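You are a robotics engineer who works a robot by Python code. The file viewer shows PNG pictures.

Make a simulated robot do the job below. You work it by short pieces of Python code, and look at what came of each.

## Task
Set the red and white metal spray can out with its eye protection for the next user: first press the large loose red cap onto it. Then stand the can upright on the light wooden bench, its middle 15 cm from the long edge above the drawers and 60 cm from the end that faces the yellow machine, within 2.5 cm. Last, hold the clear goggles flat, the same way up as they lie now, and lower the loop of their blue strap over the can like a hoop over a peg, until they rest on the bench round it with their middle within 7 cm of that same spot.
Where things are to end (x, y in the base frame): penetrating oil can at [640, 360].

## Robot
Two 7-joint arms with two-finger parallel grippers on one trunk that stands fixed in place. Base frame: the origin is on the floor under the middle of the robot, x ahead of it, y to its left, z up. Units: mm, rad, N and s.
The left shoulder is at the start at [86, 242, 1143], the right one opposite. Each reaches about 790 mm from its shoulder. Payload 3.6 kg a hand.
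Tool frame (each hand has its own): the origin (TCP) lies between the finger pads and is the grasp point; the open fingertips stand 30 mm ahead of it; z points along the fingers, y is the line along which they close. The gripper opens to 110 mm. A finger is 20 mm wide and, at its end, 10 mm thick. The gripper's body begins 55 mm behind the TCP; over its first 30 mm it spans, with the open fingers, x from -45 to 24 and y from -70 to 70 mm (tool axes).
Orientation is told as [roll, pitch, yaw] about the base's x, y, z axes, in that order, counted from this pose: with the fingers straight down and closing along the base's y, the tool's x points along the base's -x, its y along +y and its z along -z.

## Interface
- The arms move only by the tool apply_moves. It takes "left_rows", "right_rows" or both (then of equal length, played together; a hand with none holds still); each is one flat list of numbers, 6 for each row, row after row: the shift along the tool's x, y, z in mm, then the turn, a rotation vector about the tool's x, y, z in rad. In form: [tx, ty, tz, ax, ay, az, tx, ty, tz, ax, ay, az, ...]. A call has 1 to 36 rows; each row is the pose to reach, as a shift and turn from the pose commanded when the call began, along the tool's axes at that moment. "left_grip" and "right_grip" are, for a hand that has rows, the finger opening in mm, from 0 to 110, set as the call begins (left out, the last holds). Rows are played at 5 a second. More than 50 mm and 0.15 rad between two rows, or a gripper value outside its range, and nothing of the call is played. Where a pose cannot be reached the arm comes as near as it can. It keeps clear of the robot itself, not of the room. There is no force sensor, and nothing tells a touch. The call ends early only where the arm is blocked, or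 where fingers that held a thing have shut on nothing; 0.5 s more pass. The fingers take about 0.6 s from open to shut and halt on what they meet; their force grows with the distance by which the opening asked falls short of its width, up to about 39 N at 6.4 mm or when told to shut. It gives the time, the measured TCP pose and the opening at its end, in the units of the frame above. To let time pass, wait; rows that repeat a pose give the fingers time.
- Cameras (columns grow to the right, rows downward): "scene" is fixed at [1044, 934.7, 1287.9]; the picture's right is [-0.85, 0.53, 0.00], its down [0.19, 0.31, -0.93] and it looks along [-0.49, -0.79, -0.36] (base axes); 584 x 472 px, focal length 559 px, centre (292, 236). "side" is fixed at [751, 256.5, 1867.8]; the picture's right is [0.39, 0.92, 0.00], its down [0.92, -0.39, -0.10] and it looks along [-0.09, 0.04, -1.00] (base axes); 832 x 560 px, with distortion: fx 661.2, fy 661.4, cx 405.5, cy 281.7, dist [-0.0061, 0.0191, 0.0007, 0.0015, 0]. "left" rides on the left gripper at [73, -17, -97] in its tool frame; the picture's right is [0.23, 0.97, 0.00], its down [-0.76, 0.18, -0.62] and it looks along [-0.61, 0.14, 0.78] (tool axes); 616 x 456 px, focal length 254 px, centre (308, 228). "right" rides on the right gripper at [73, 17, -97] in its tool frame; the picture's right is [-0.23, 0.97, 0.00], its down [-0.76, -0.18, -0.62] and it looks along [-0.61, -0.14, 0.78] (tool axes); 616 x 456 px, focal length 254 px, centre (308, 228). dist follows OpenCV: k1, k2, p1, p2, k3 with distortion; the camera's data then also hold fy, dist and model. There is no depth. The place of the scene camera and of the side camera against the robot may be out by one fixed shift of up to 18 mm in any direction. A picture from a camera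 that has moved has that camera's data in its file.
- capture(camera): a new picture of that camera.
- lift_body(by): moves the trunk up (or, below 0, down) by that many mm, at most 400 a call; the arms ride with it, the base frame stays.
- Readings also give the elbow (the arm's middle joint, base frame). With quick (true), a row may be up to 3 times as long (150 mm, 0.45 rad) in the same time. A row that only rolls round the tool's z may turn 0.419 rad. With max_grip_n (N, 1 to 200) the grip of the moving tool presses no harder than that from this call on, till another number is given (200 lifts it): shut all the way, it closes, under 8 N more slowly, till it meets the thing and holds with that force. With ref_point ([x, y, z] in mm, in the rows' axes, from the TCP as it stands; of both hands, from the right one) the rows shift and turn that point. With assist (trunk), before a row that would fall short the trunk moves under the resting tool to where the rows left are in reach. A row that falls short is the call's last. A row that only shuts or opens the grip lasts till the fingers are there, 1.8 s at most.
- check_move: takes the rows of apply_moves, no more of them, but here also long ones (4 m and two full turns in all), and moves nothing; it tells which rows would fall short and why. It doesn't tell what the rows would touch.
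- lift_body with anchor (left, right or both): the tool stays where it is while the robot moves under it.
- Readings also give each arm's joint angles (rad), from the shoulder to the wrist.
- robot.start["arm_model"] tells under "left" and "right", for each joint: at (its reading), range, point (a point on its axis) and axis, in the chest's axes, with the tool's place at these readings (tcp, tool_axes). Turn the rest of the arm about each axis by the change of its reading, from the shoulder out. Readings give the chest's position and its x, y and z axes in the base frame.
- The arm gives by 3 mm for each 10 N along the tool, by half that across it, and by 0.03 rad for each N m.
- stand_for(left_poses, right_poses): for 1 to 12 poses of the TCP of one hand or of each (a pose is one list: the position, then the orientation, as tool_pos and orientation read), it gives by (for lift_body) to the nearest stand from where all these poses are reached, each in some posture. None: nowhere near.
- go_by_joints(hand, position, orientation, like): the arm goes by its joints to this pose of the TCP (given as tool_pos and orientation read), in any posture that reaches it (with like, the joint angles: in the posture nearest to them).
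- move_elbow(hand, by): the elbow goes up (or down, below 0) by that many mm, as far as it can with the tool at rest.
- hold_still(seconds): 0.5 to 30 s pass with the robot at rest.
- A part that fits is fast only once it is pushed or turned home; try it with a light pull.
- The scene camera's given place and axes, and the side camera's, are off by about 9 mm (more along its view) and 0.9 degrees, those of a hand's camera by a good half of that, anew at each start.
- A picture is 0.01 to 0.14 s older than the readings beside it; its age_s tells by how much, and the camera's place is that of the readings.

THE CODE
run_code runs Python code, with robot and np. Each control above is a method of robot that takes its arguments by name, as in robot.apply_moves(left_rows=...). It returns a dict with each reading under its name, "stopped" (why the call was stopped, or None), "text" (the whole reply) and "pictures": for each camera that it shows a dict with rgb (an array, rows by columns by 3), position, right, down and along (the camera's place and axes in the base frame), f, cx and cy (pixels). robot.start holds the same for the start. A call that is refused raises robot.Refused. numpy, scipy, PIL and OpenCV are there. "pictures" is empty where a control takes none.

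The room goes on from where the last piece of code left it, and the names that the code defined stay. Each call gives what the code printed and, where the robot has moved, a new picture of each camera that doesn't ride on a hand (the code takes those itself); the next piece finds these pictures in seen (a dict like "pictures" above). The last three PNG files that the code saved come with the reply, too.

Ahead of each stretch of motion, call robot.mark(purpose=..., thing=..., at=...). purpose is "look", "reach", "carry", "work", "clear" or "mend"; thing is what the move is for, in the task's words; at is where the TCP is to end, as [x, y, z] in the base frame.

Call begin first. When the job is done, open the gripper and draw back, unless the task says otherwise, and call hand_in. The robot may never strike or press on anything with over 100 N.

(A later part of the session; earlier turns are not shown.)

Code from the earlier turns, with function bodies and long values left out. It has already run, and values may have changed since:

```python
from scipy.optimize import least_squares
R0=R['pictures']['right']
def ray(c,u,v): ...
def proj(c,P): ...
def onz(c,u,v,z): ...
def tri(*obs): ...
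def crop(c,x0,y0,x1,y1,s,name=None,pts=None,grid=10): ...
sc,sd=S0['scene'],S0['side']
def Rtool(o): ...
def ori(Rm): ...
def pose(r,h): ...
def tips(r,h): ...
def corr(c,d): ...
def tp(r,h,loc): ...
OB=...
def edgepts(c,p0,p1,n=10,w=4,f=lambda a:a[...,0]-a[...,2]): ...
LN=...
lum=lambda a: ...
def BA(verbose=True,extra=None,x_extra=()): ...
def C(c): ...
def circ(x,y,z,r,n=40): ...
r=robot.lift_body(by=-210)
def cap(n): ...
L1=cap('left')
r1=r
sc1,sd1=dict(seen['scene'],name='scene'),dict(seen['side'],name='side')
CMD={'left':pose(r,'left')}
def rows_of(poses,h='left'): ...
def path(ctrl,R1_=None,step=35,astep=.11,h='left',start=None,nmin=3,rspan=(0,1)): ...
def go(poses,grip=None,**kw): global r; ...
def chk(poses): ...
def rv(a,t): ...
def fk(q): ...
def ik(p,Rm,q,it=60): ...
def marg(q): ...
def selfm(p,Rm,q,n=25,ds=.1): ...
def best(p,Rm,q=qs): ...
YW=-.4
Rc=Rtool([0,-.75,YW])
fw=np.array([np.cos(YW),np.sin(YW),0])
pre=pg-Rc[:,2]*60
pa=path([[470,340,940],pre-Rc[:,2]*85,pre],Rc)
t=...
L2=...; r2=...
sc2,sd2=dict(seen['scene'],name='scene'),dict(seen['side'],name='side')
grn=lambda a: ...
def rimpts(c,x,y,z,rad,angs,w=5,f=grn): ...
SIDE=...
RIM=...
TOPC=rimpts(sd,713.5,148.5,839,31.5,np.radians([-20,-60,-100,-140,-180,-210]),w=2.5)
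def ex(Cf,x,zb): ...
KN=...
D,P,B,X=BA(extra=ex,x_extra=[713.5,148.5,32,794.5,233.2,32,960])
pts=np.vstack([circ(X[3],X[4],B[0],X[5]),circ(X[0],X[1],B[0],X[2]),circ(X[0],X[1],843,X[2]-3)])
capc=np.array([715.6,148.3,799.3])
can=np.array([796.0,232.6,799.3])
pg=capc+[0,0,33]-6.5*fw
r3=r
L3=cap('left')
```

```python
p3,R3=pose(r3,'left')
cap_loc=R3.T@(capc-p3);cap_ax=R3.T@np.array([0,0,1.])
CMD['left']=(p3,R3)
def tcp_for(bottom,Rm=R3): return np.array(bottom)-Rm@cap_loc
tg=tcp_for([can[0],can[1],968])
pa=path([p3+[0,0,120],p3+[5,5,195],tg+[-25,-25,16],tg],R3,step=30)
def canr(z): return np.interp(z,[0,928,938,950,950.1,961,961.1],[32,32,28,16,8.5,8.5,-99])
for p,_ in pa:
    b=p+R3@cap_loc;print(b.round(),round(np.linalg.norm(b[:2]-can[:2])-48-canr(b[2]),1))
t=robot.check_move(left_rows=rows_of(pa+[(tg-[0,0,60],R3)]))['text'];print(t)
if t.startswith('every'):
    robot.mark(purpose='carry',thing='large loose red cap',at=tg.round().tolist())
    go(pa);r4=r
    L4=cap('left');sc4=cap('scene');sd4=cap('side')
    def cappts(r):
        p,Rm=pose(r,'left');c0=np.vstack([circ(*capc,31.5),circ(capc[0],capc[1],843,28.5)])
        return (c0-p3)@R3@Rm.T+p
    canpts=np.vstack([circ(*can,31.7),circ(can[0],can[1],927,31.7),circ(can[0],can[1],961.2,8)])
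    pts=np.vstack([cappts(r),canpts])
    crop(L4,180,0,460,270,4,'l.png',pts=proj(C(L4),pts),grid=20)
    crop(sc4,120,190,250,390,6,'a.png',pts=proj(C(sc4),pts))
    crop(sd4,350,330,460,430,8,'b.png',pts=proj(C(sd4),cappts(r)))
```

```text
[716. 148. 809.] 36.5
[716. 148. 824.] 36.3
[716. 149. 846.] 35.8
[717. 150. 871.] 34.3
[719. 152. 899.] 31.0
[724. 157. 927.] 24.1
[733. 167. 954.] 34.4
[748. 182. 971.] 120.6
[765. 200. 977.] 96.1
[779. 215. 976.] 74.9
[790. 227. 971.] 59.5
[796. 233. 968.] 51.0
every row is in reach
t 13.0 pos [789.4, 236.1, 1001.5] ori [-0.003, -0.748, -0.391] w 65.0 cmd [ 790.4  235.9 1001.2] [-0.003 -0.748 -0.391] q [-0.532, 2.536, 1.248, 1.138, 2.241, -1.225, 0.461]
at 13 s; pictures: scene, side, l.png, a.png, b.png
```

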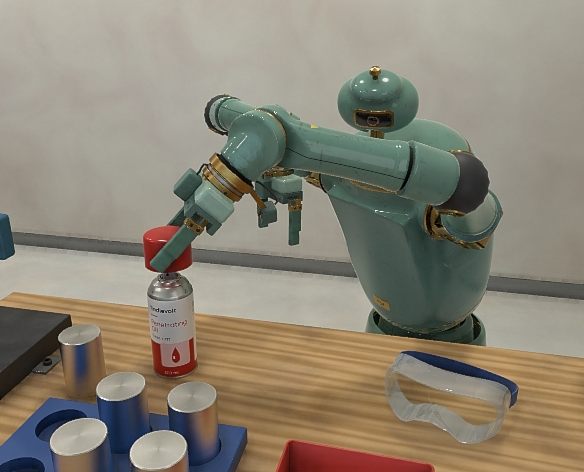

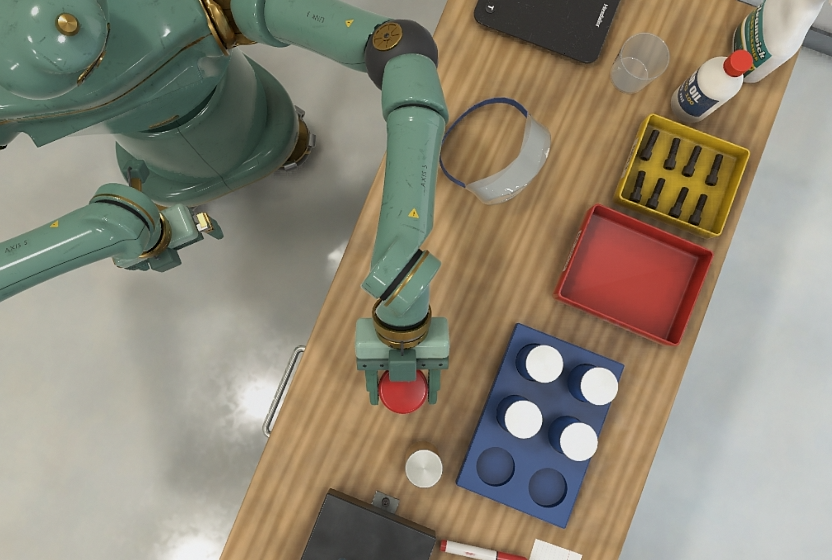

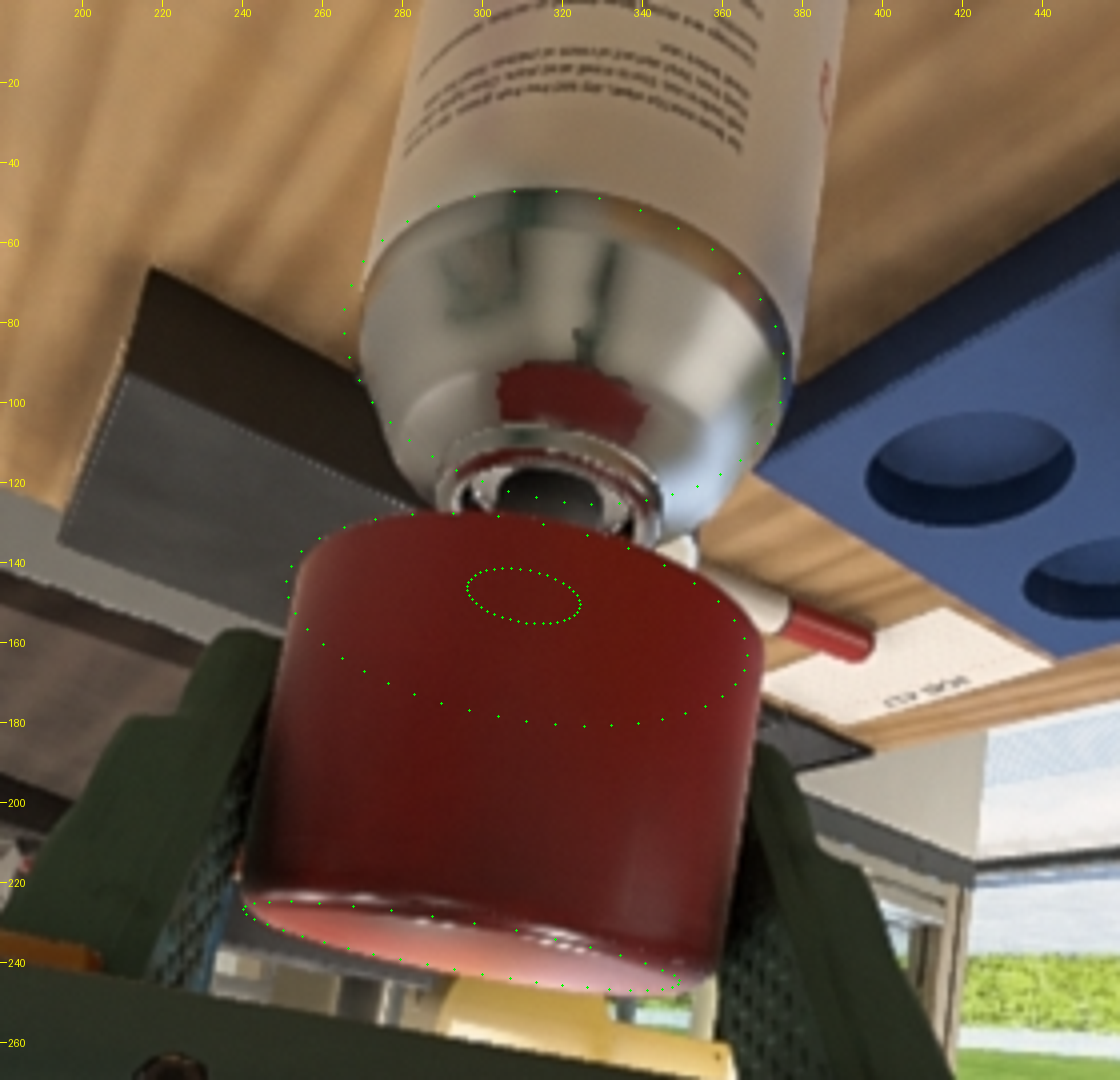

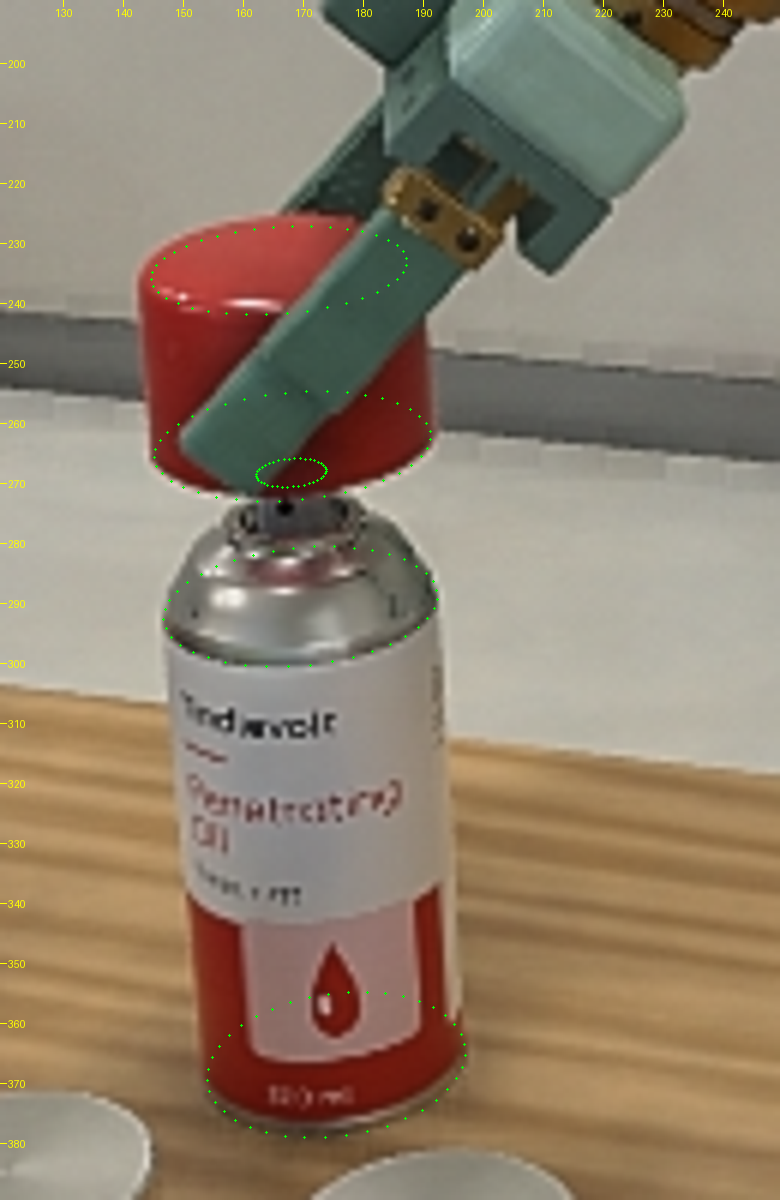

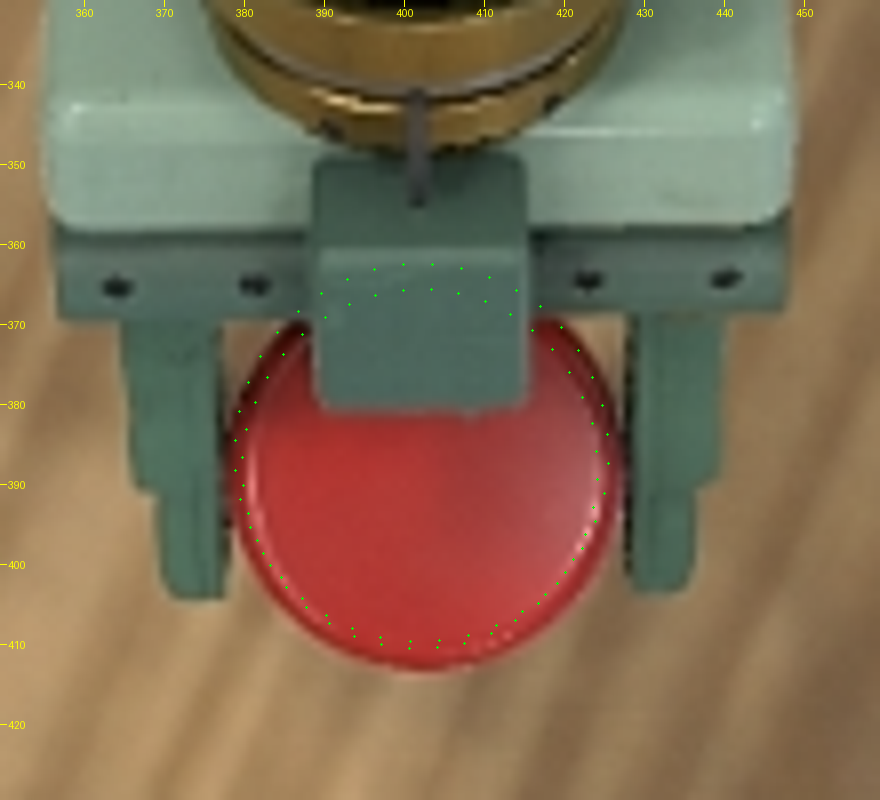

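```python
def latoff(c,pts):
    out=[]
    for u,v in pts:
        o,d=ray(C(c),u,v);dd=d[:2]/np.linalg.norm(d[:2]);w=can[:2]-o[:2]
        s=(w@dd)/np.linalg.norm(d[:2]);out.append([-(dd[0]*w[1]-dd[1]*w[0]),o[2]+s*d[2]])
    return np.array(out).round(2).tolist()
rg=lambda a:a[...,0]-a[...,1]
print('left cam can',latoff(L4,edgepts(L4,(284.7,5),(270.7,72),n=3,w=3,f=lambda a:a[...,2])),latoff(L4,edgepts(L4,(390.5,5),(380.5,85),n=3,w=3,f=lambda a:a[...,2])))
print('left cam cap',latoff(L4,edgepts(L4,(252.3,152),(240.5,215),n=4,w=3,f=rg)),latoff(L4,edgepts(L4,(369.8,170),(359.5,236),n=4,w=3,f=rg)))
print('scene can',latoff(sc4,edgepts(sc4,(147,298),(153,362),n=4,w=2,f=lum)),latoff(sc4,edgepts(sc4,(193,296),(196.5,355),n=4,w=2,f=lum)))
print('scene cap',latoff(sc4,edgepts(sc4,(142.5,241),(144.2,260),n=3,w=2,f=lum)),latoff(sc4,edgepts(sc4,(190.8,247),(192,258),n=3,w=2,f=lum)))
e=rimpts(sd4,796.5,232.6,1008,32,np.radians(np.arange(-70,30,15)),w=3)
pp=np.array([onz(C(sd4),u,v,1009)[:2] for u,v in e])
for rr in(31.5,32,32.5): print(rr,least_squares(lambda c:np.linalg.norm(pp-c,axis=1)-rr,can[:2]).x-can[:2])
e=rimpts(sd,715.6,148.3,839,32,np.radians(np.arange(-250,20,15)),w=3)
pp=np.array([onz(C(sd),u,v,840)[:2] for u,v in e]);print(least_squares(lambda c:np.linalg.norm(pp-c[:2],axis=1)-c[2],[715,148,32]).x)
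p,Rm=pose(r4,'left');print(Rm.T@(L4['position']-p),R3.T@(L3['position']-p3))
```

```text
left cam can [[-29.97, 880.08], [-30.03, 902.68], [-29.67, 924.08]] [[33.49, 867.11], [33.38, 894.4], [33.01, 920.14]]
left cam cap [[-30.61, 972.13], [-30.52, 983.74], [-29.42, 994.96], [-30.77, 1006.11]] [[33.76, 970.91], [33.91, 983.18], [33.67, 995.06], [32.9, 1006.6]]
scene can [[31.9, 918.99], [31.99, 884.77], [32.6, 849.5], [32.42, 813.05]] [[-31.89, 915.06], [-31.08, 882.98], [-32.01, 849.96], [-30.74, 815.99]]
scene cap [[30.58, 1005.39], [30.2, 991.43], [30.8, 977.31]] [[-32.96, 991.15], [-32.84, 982.81], [-32.88, 974.41]]
31.5 [-0.164  0.539]
32 [-0.673  0.78 ]
32.5 [-1.181  1.019]
[715.763 148.793  31.193]
[ 72.895 -16.239 -97.464] [ 72.554 -18.194 -98.233]
at 13 s; pictures: none, as the robot has not moved
```

```python
tg2=tg+.9*fw+[0,0,-34]
robot.mark(purpose='work',thing='large loose red cap',at=(tg2-[0,0,10]).round().tolist())
go(path([tg2],R3,step=10));r5=r
def look():
    global Lx,scx,sdx
    Lx=cap('left');scx=cap('scene');sdx=cap('side')
    pts=np.vstack([cappts(r),canpts])
    crop(Lx,180,0,460,270,4,'l.png',pts=proj(C(Lx),pts),grid=20)
    crop(scx,120,210,250,390,6,'a.png',pts=proj(C(scx),pts))
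look();L5,sc5=Lx,scx
```

```text
t 14.4 pos [791.2, 236.2, 966.9] ori [-0.003, -0.748, -0.391] w 65.0 cmd [791.2 235.5 967.2] [-0.003 -0.748 -0.391] q [-0.567, 2.503, 1.216, 1.216, 2.175, -1.133, 0.471]
at 14 s; pictures: scene, side, l.png, a.png
```

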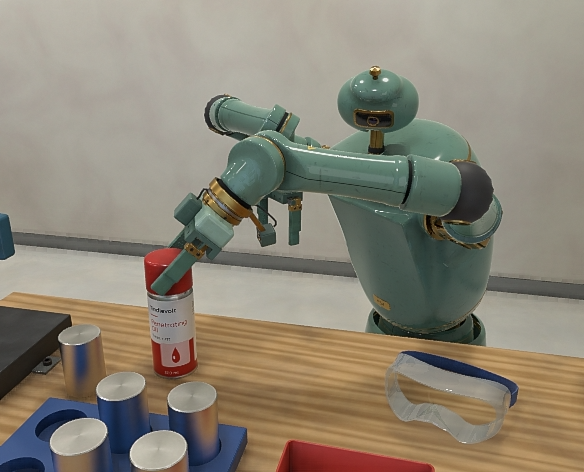

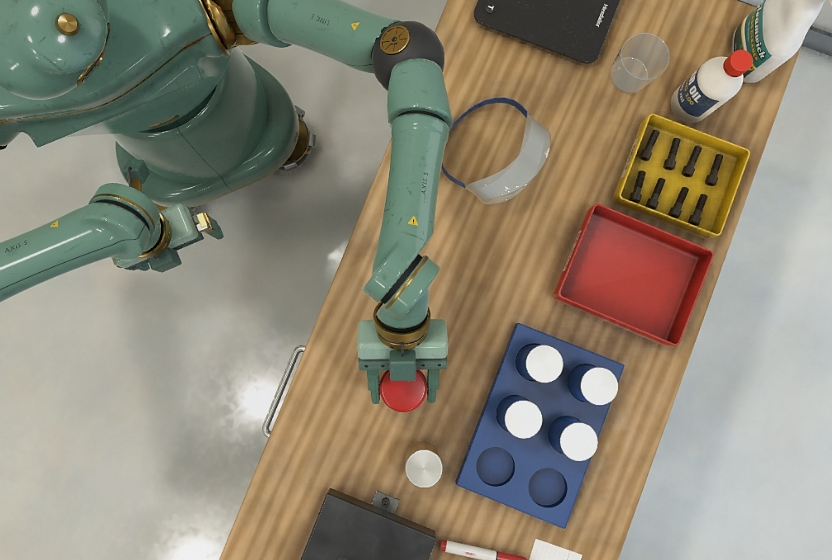

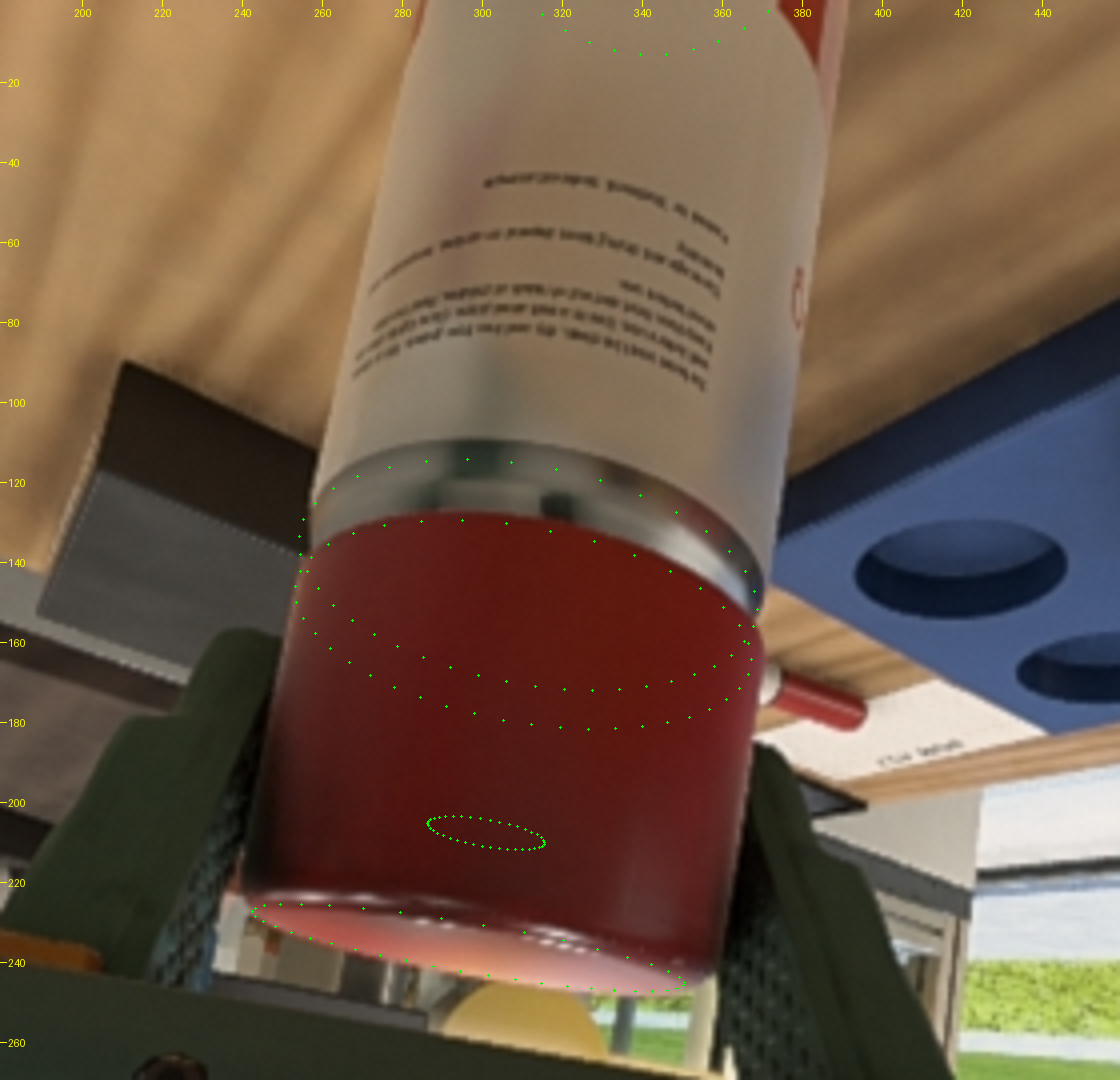

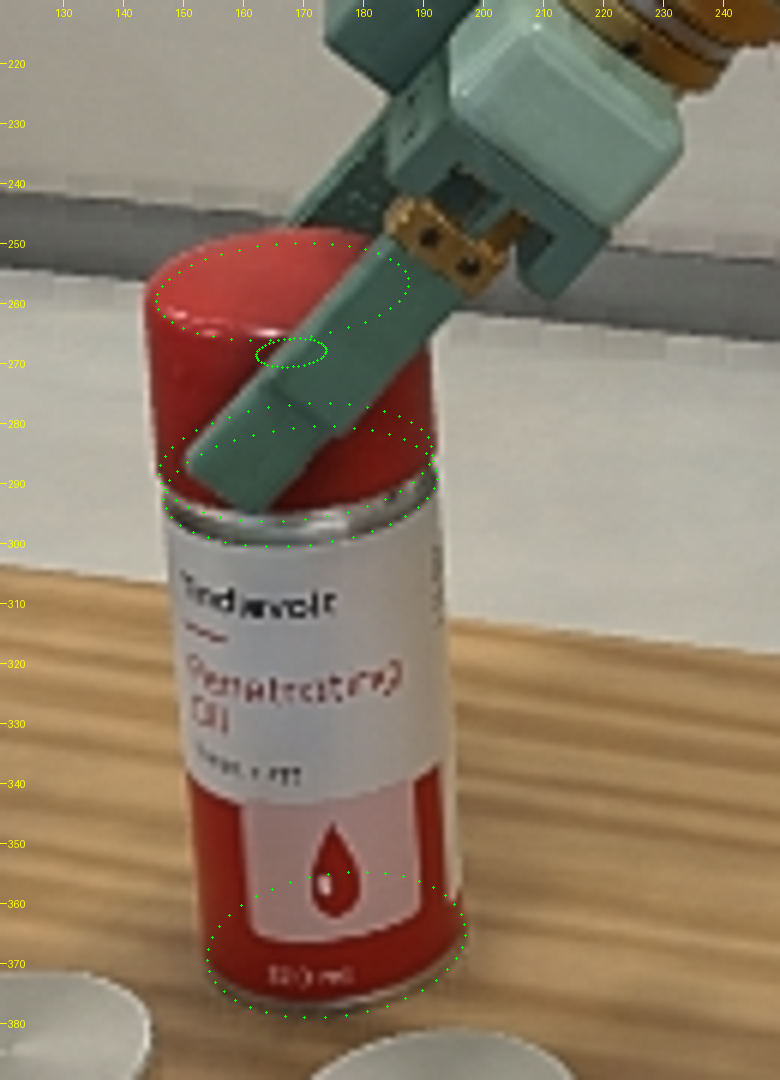

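```python
go([(tg2+[0,0,-d]+fw*f,R3) for d,f in((3,0),(6,0),(8.5,0),(11,.5),(13,1.0))]);r6=r
look();L6,sc6=Lx,scx
```

```text
t 15.7 pos [791.4, 235.6, 961.7] ori [-0.005, -0.754, -0.388] w 65.0 cmd [792.2 235.2 954.2] [-0.003 -0.748 -0.391] q [-0.574, 2.498, 1.21, 1.232, 2.157, -1.108, 0.475]
at 16 s; pictures: scene, side, l.png, a.png
```

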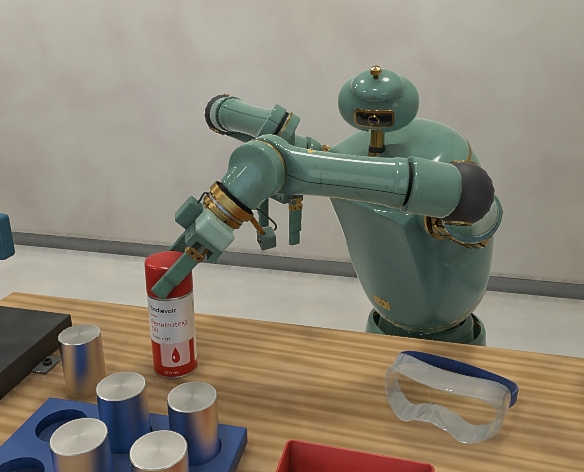

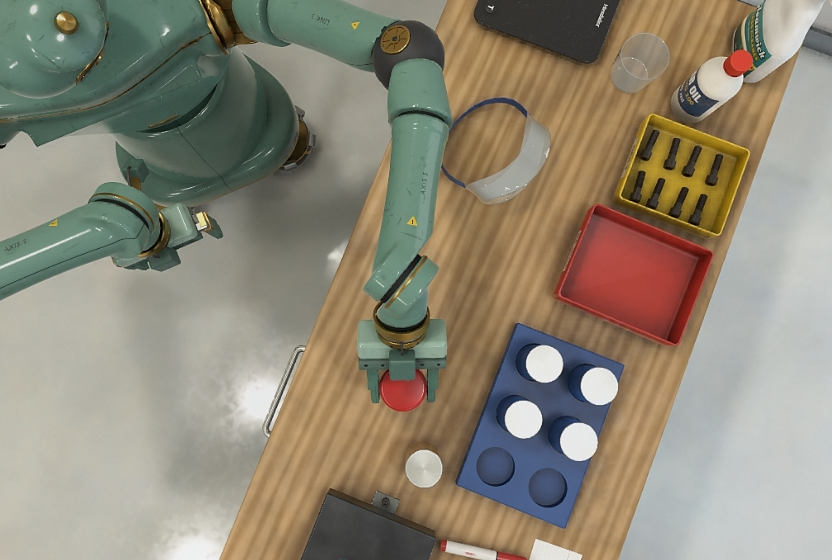

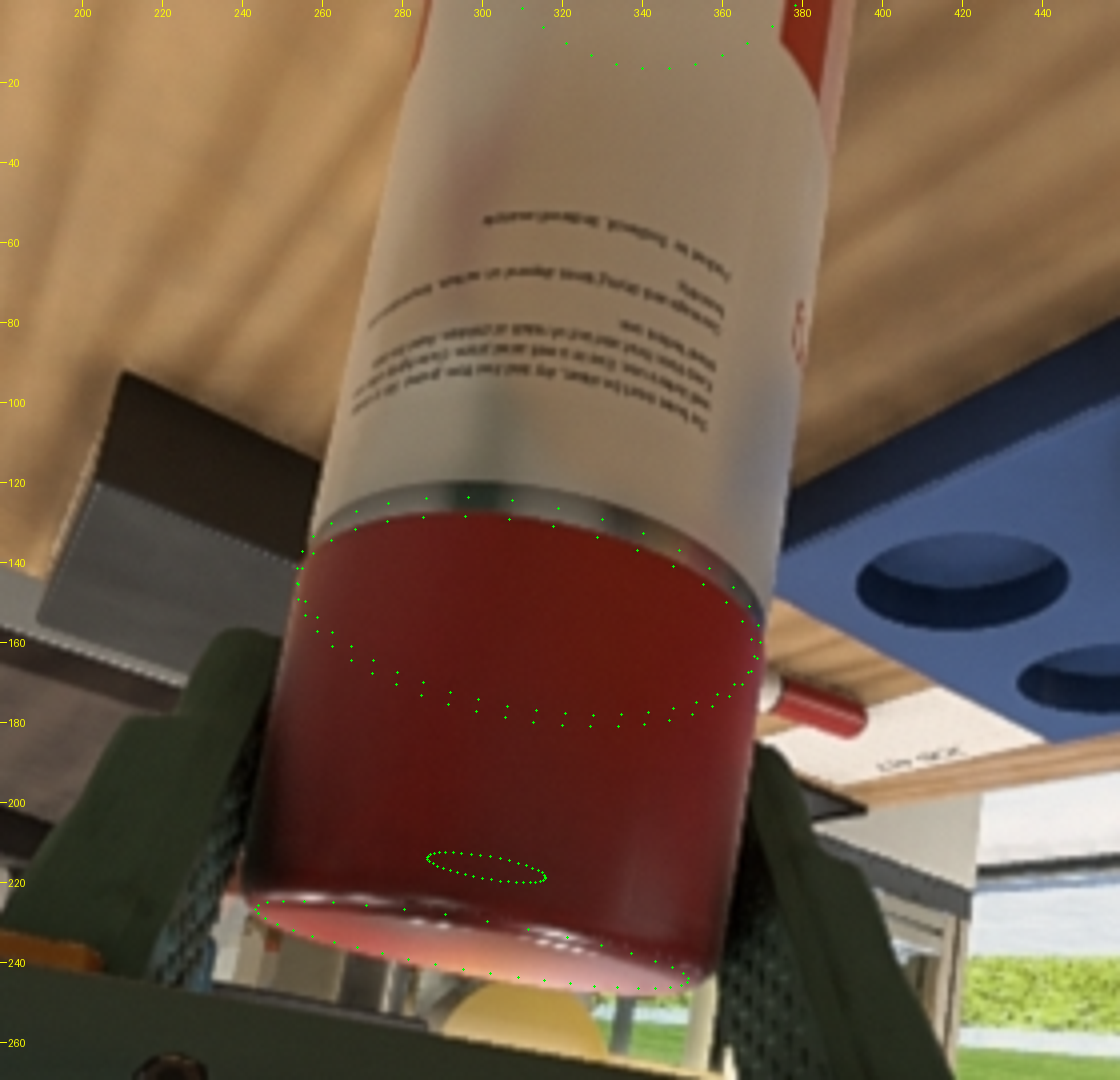

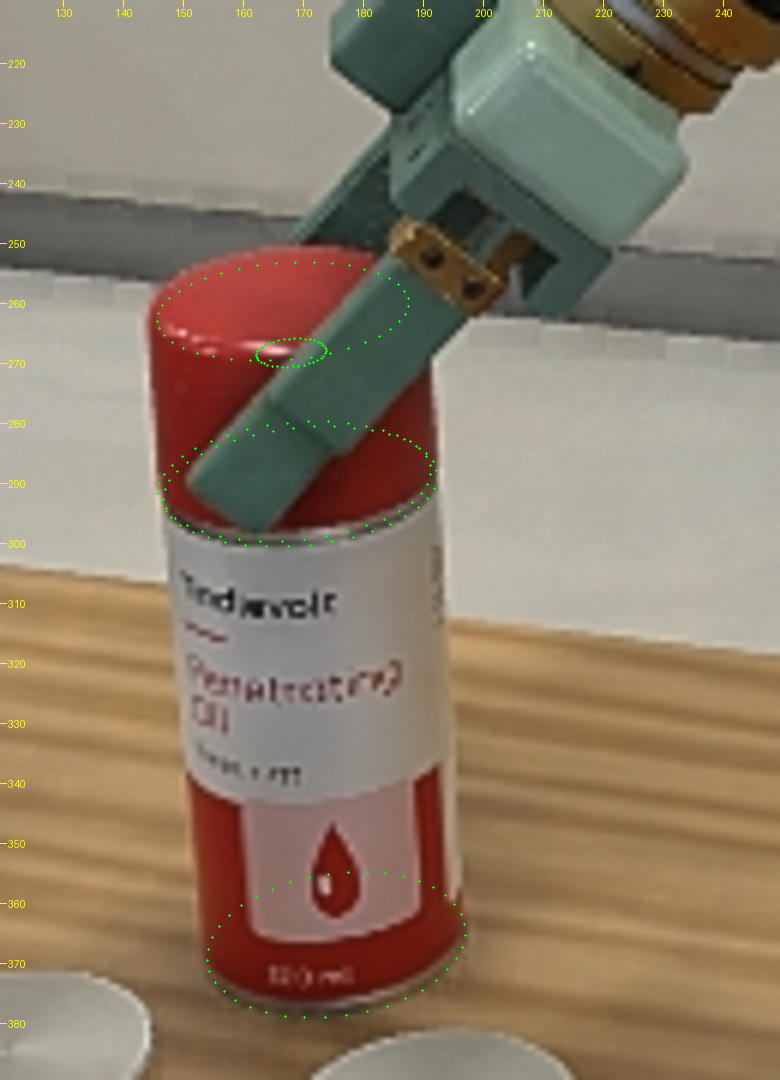

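```python
go([(tg2+[0,0,-d]+fw*f,R3) for d,f in((14.5,1.3),(16,1.6))]);r7=r
look();L7,sc7=Lx,scx
```

```text
t 16.3 pos [791.1, 235.5, 961.7] ori [-0.001, -0.755, -0.39] w 65.0 cmd [792.7 234.9 951.2] [-0.003 -0.748 -0.391] q [-0.572, 2.496, 1.208, 1.236, 2.154, -1.105, 0.475]
at 16 s; pictures: scene, side, l.png, a.png
```

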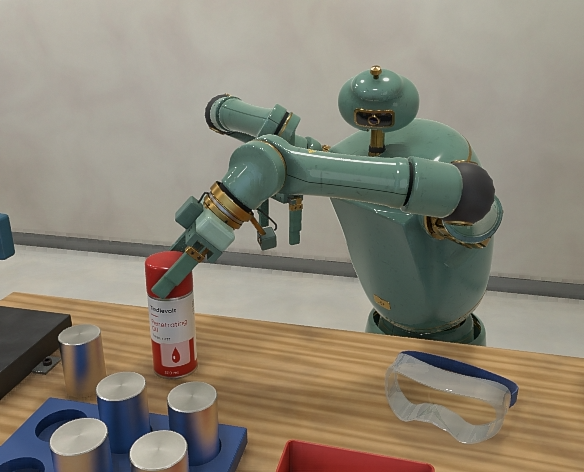

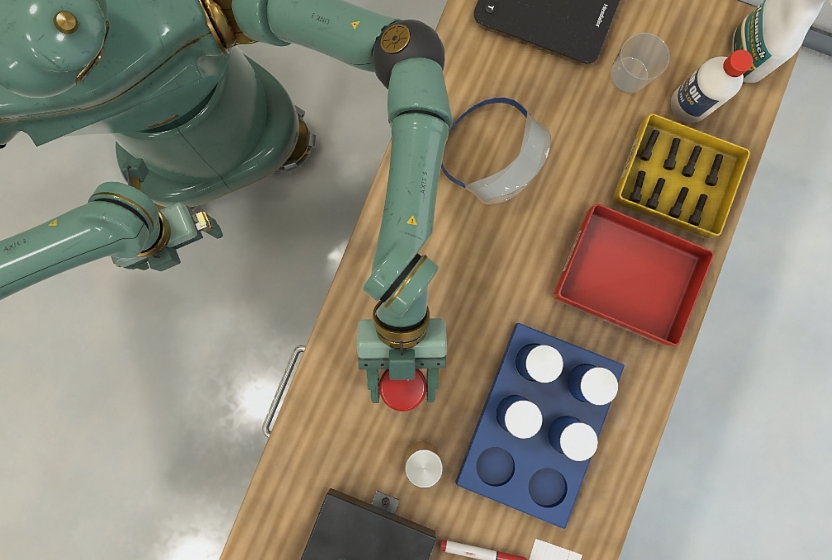

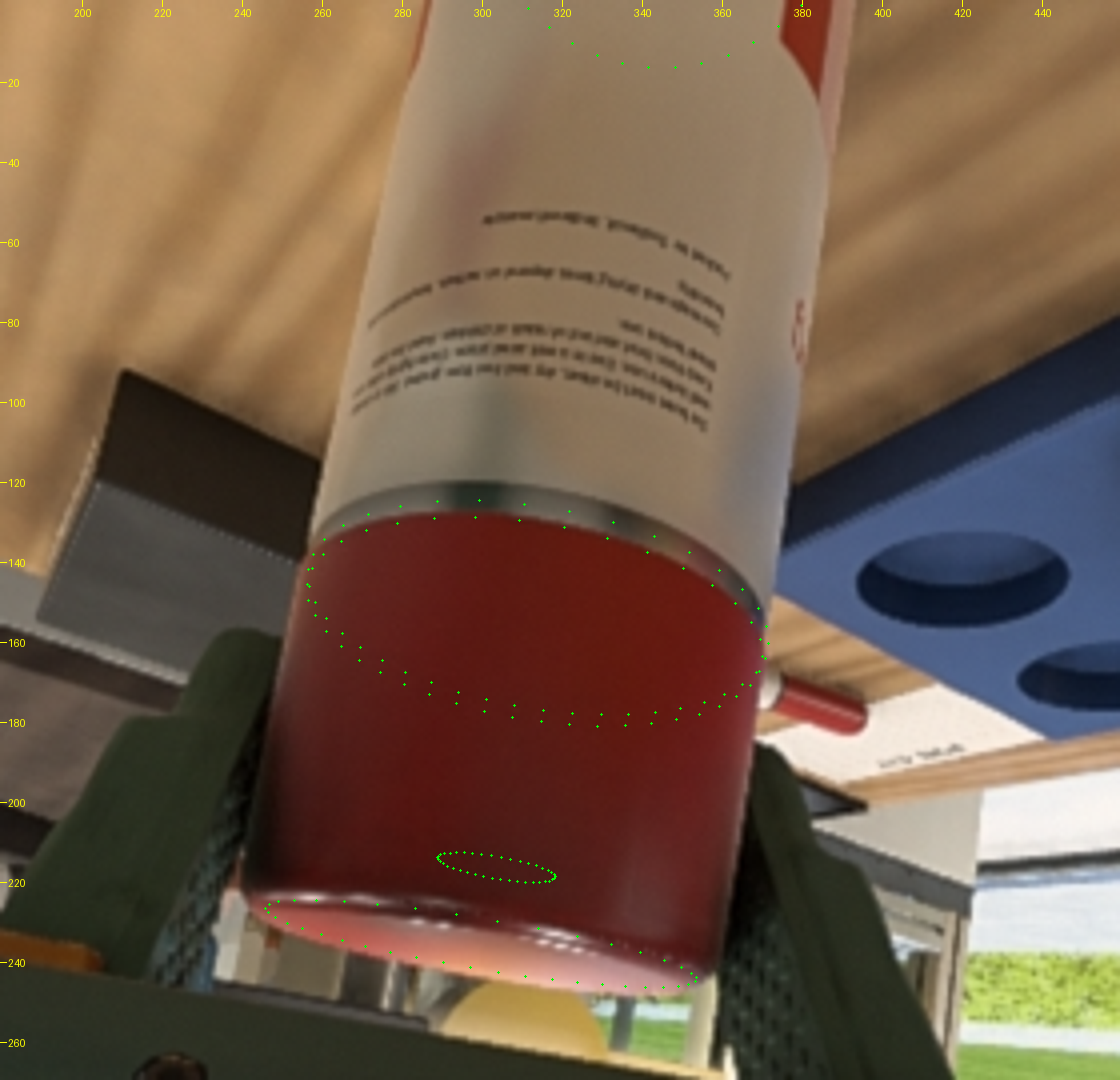

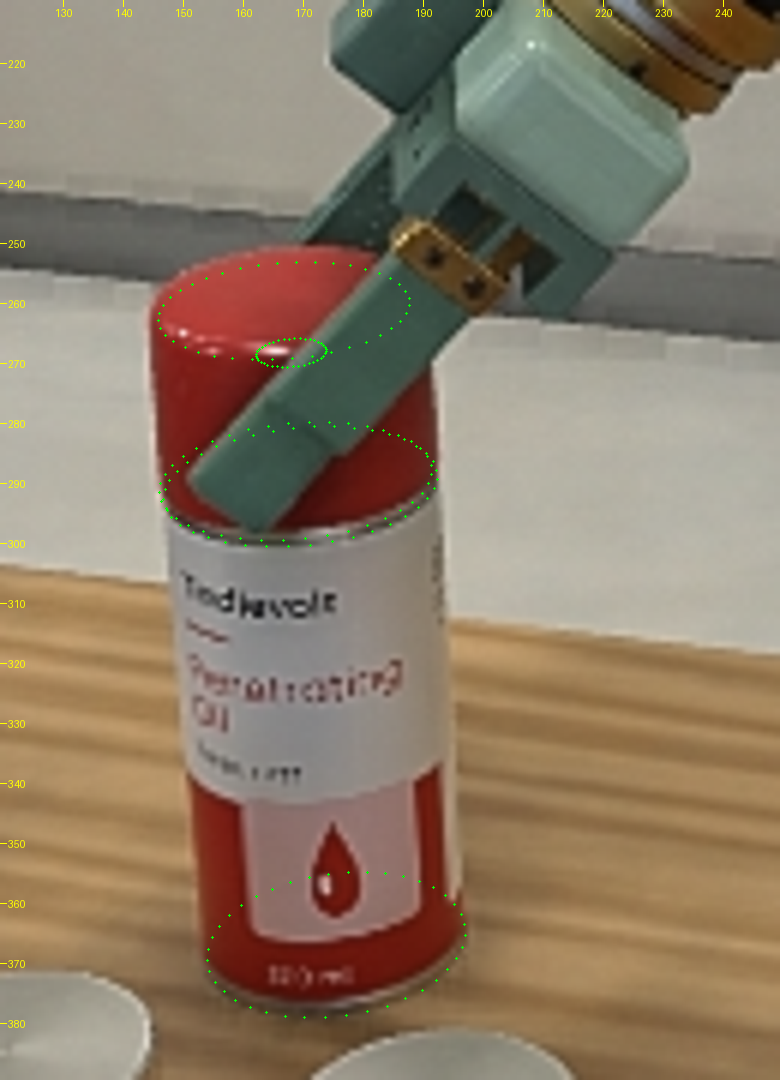

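```python
robot.mark(purpose='work',thing='large loose red cap',at=(tg2+[0,0,3]).round().tolist())
go([(tg2+[0,0,-d]+fw*f,R3) for d,f in((12,1.0),(8,.4),(4.5,0),(1,0),(-3,0))]);r8=r
look();L8,sc8=Lx,scx
```

```text
t 17.8 pos [791.1, 235.6, 969.7] ori [-0.004, -0.745, -0.391] w 65.0 cmd [791.2 235.5 970.2] [-0.003 -0.748 -0.391] q [-0.56, 2.51, 1.211, 1.208, 2.187, -1.136, 0.466]
at 18 s; pictures: scene, side, l.png, a.png
```

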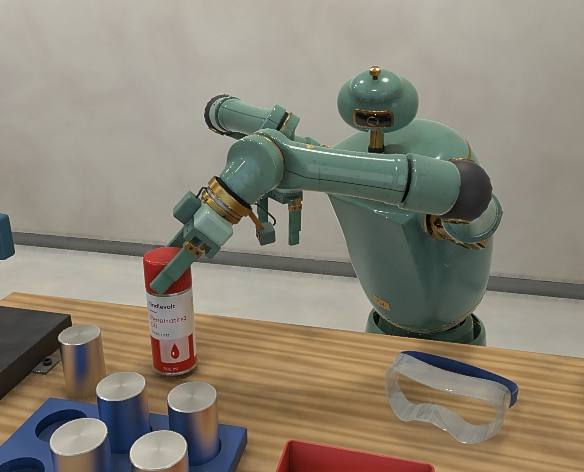

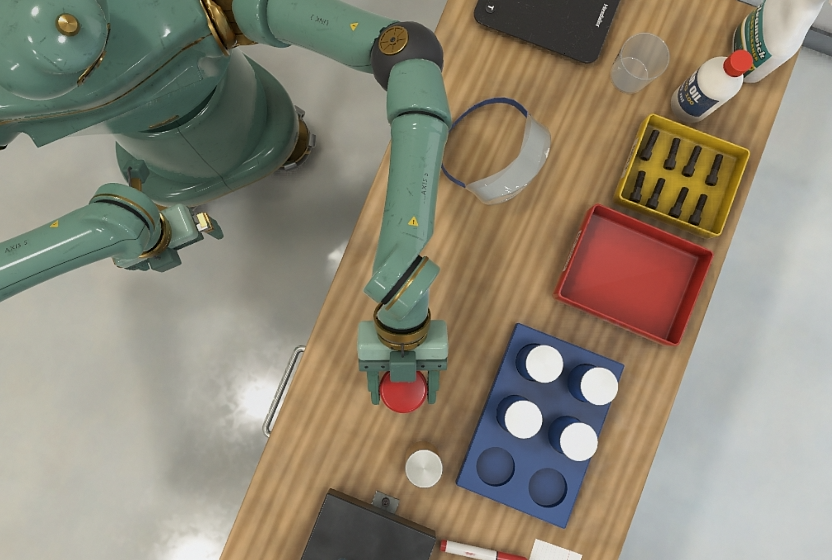

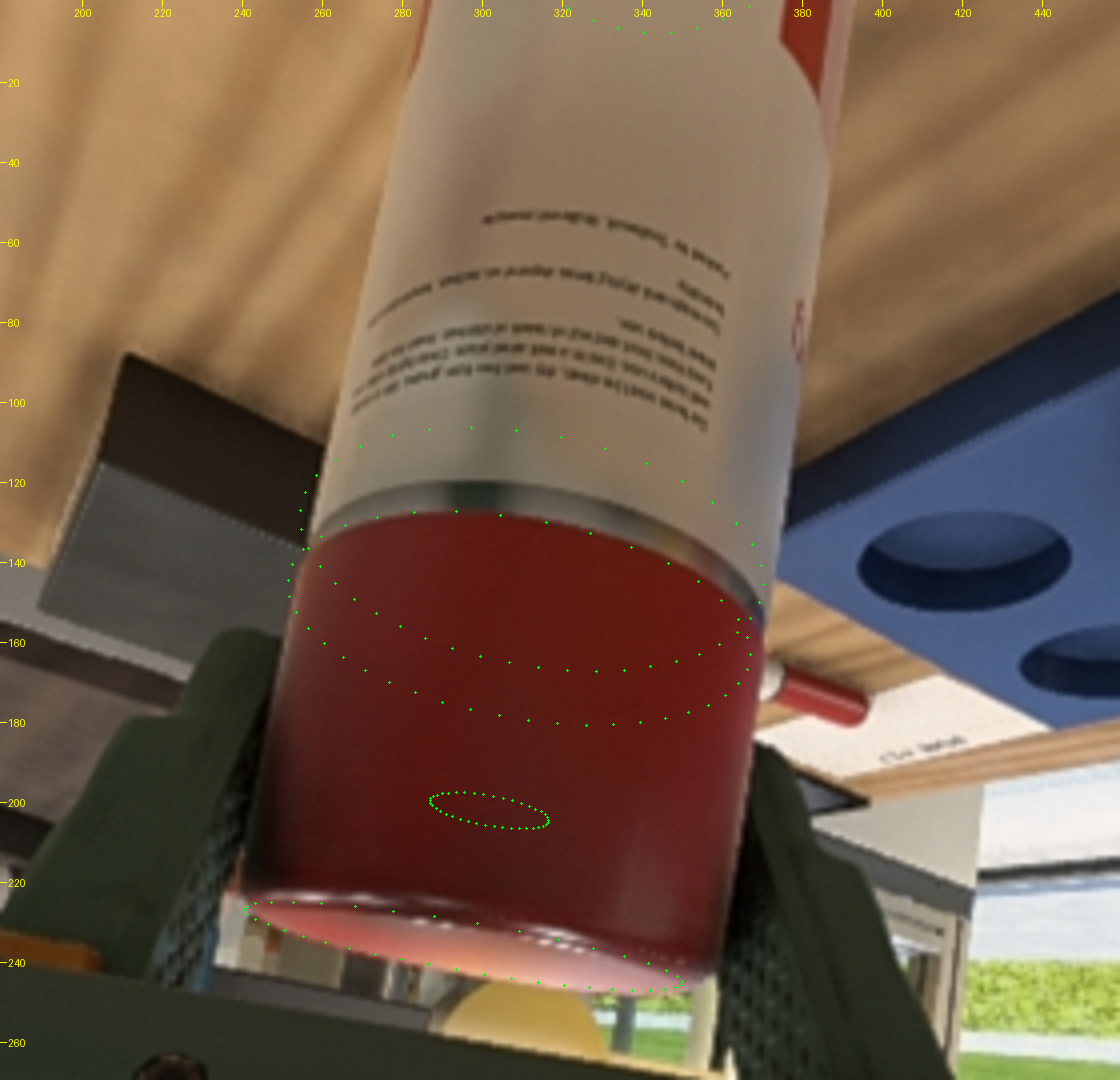

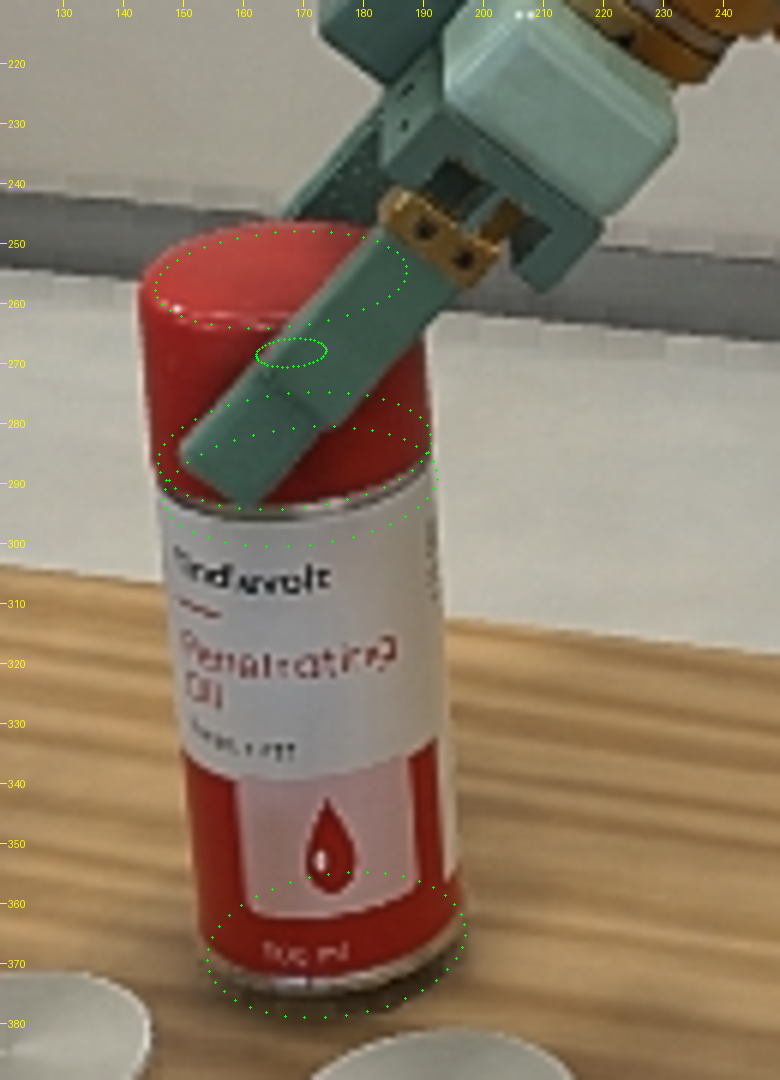

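```python
spot=np.array([641,360.5,799.3])
Rs=Rtool([-.003,-.752,-.391])
ps=tg2+(spot-can);ps[2]=961.0
p0=CMD['left'][0]
pa=path([p0+[-5,4,22],ps+[6,-5,36],ps+[0,0,4]],Rs,step=22)+[(ps+[0,0,1.8],Rs),(ps,Rs)]
t=robot.check_move(left_rows=rows_of(pa))['text'];print(t,len(pa))
if t.startswith('every'):
    robot.mark(purpose='carry',thing='red and white metal spray can',at=ps.round().tolist())
    go(pa);r9=r
    L9=cap('left');sc9=cap('scene');sd9=cap('side')
    pts=np.vstack([circ(*spot,31.7),circ(spot[0],spot[1],973,29)])
    crop(sc9,280,260,540,472,5,'a.png',pts=proj(C(sc9),pts))
    crop(sd9,380,80,580,300,5,'b.png',pts=proj(C(sd9),pts))
```

```text
every row is in reach 16
t 21.2 pos [635.6, 363.5, 962.8] ori [-0.005, -0.759, -0.391] w 65.0 cmd [636.2 363.4 961. ] [-0.003 -0.752 -0.391] q [-0.269, 1.873, 1.136, 1.815, 2.152, -1.321, 0.531]
at 21 s; pictures: scene, side, a.png, b.png
```

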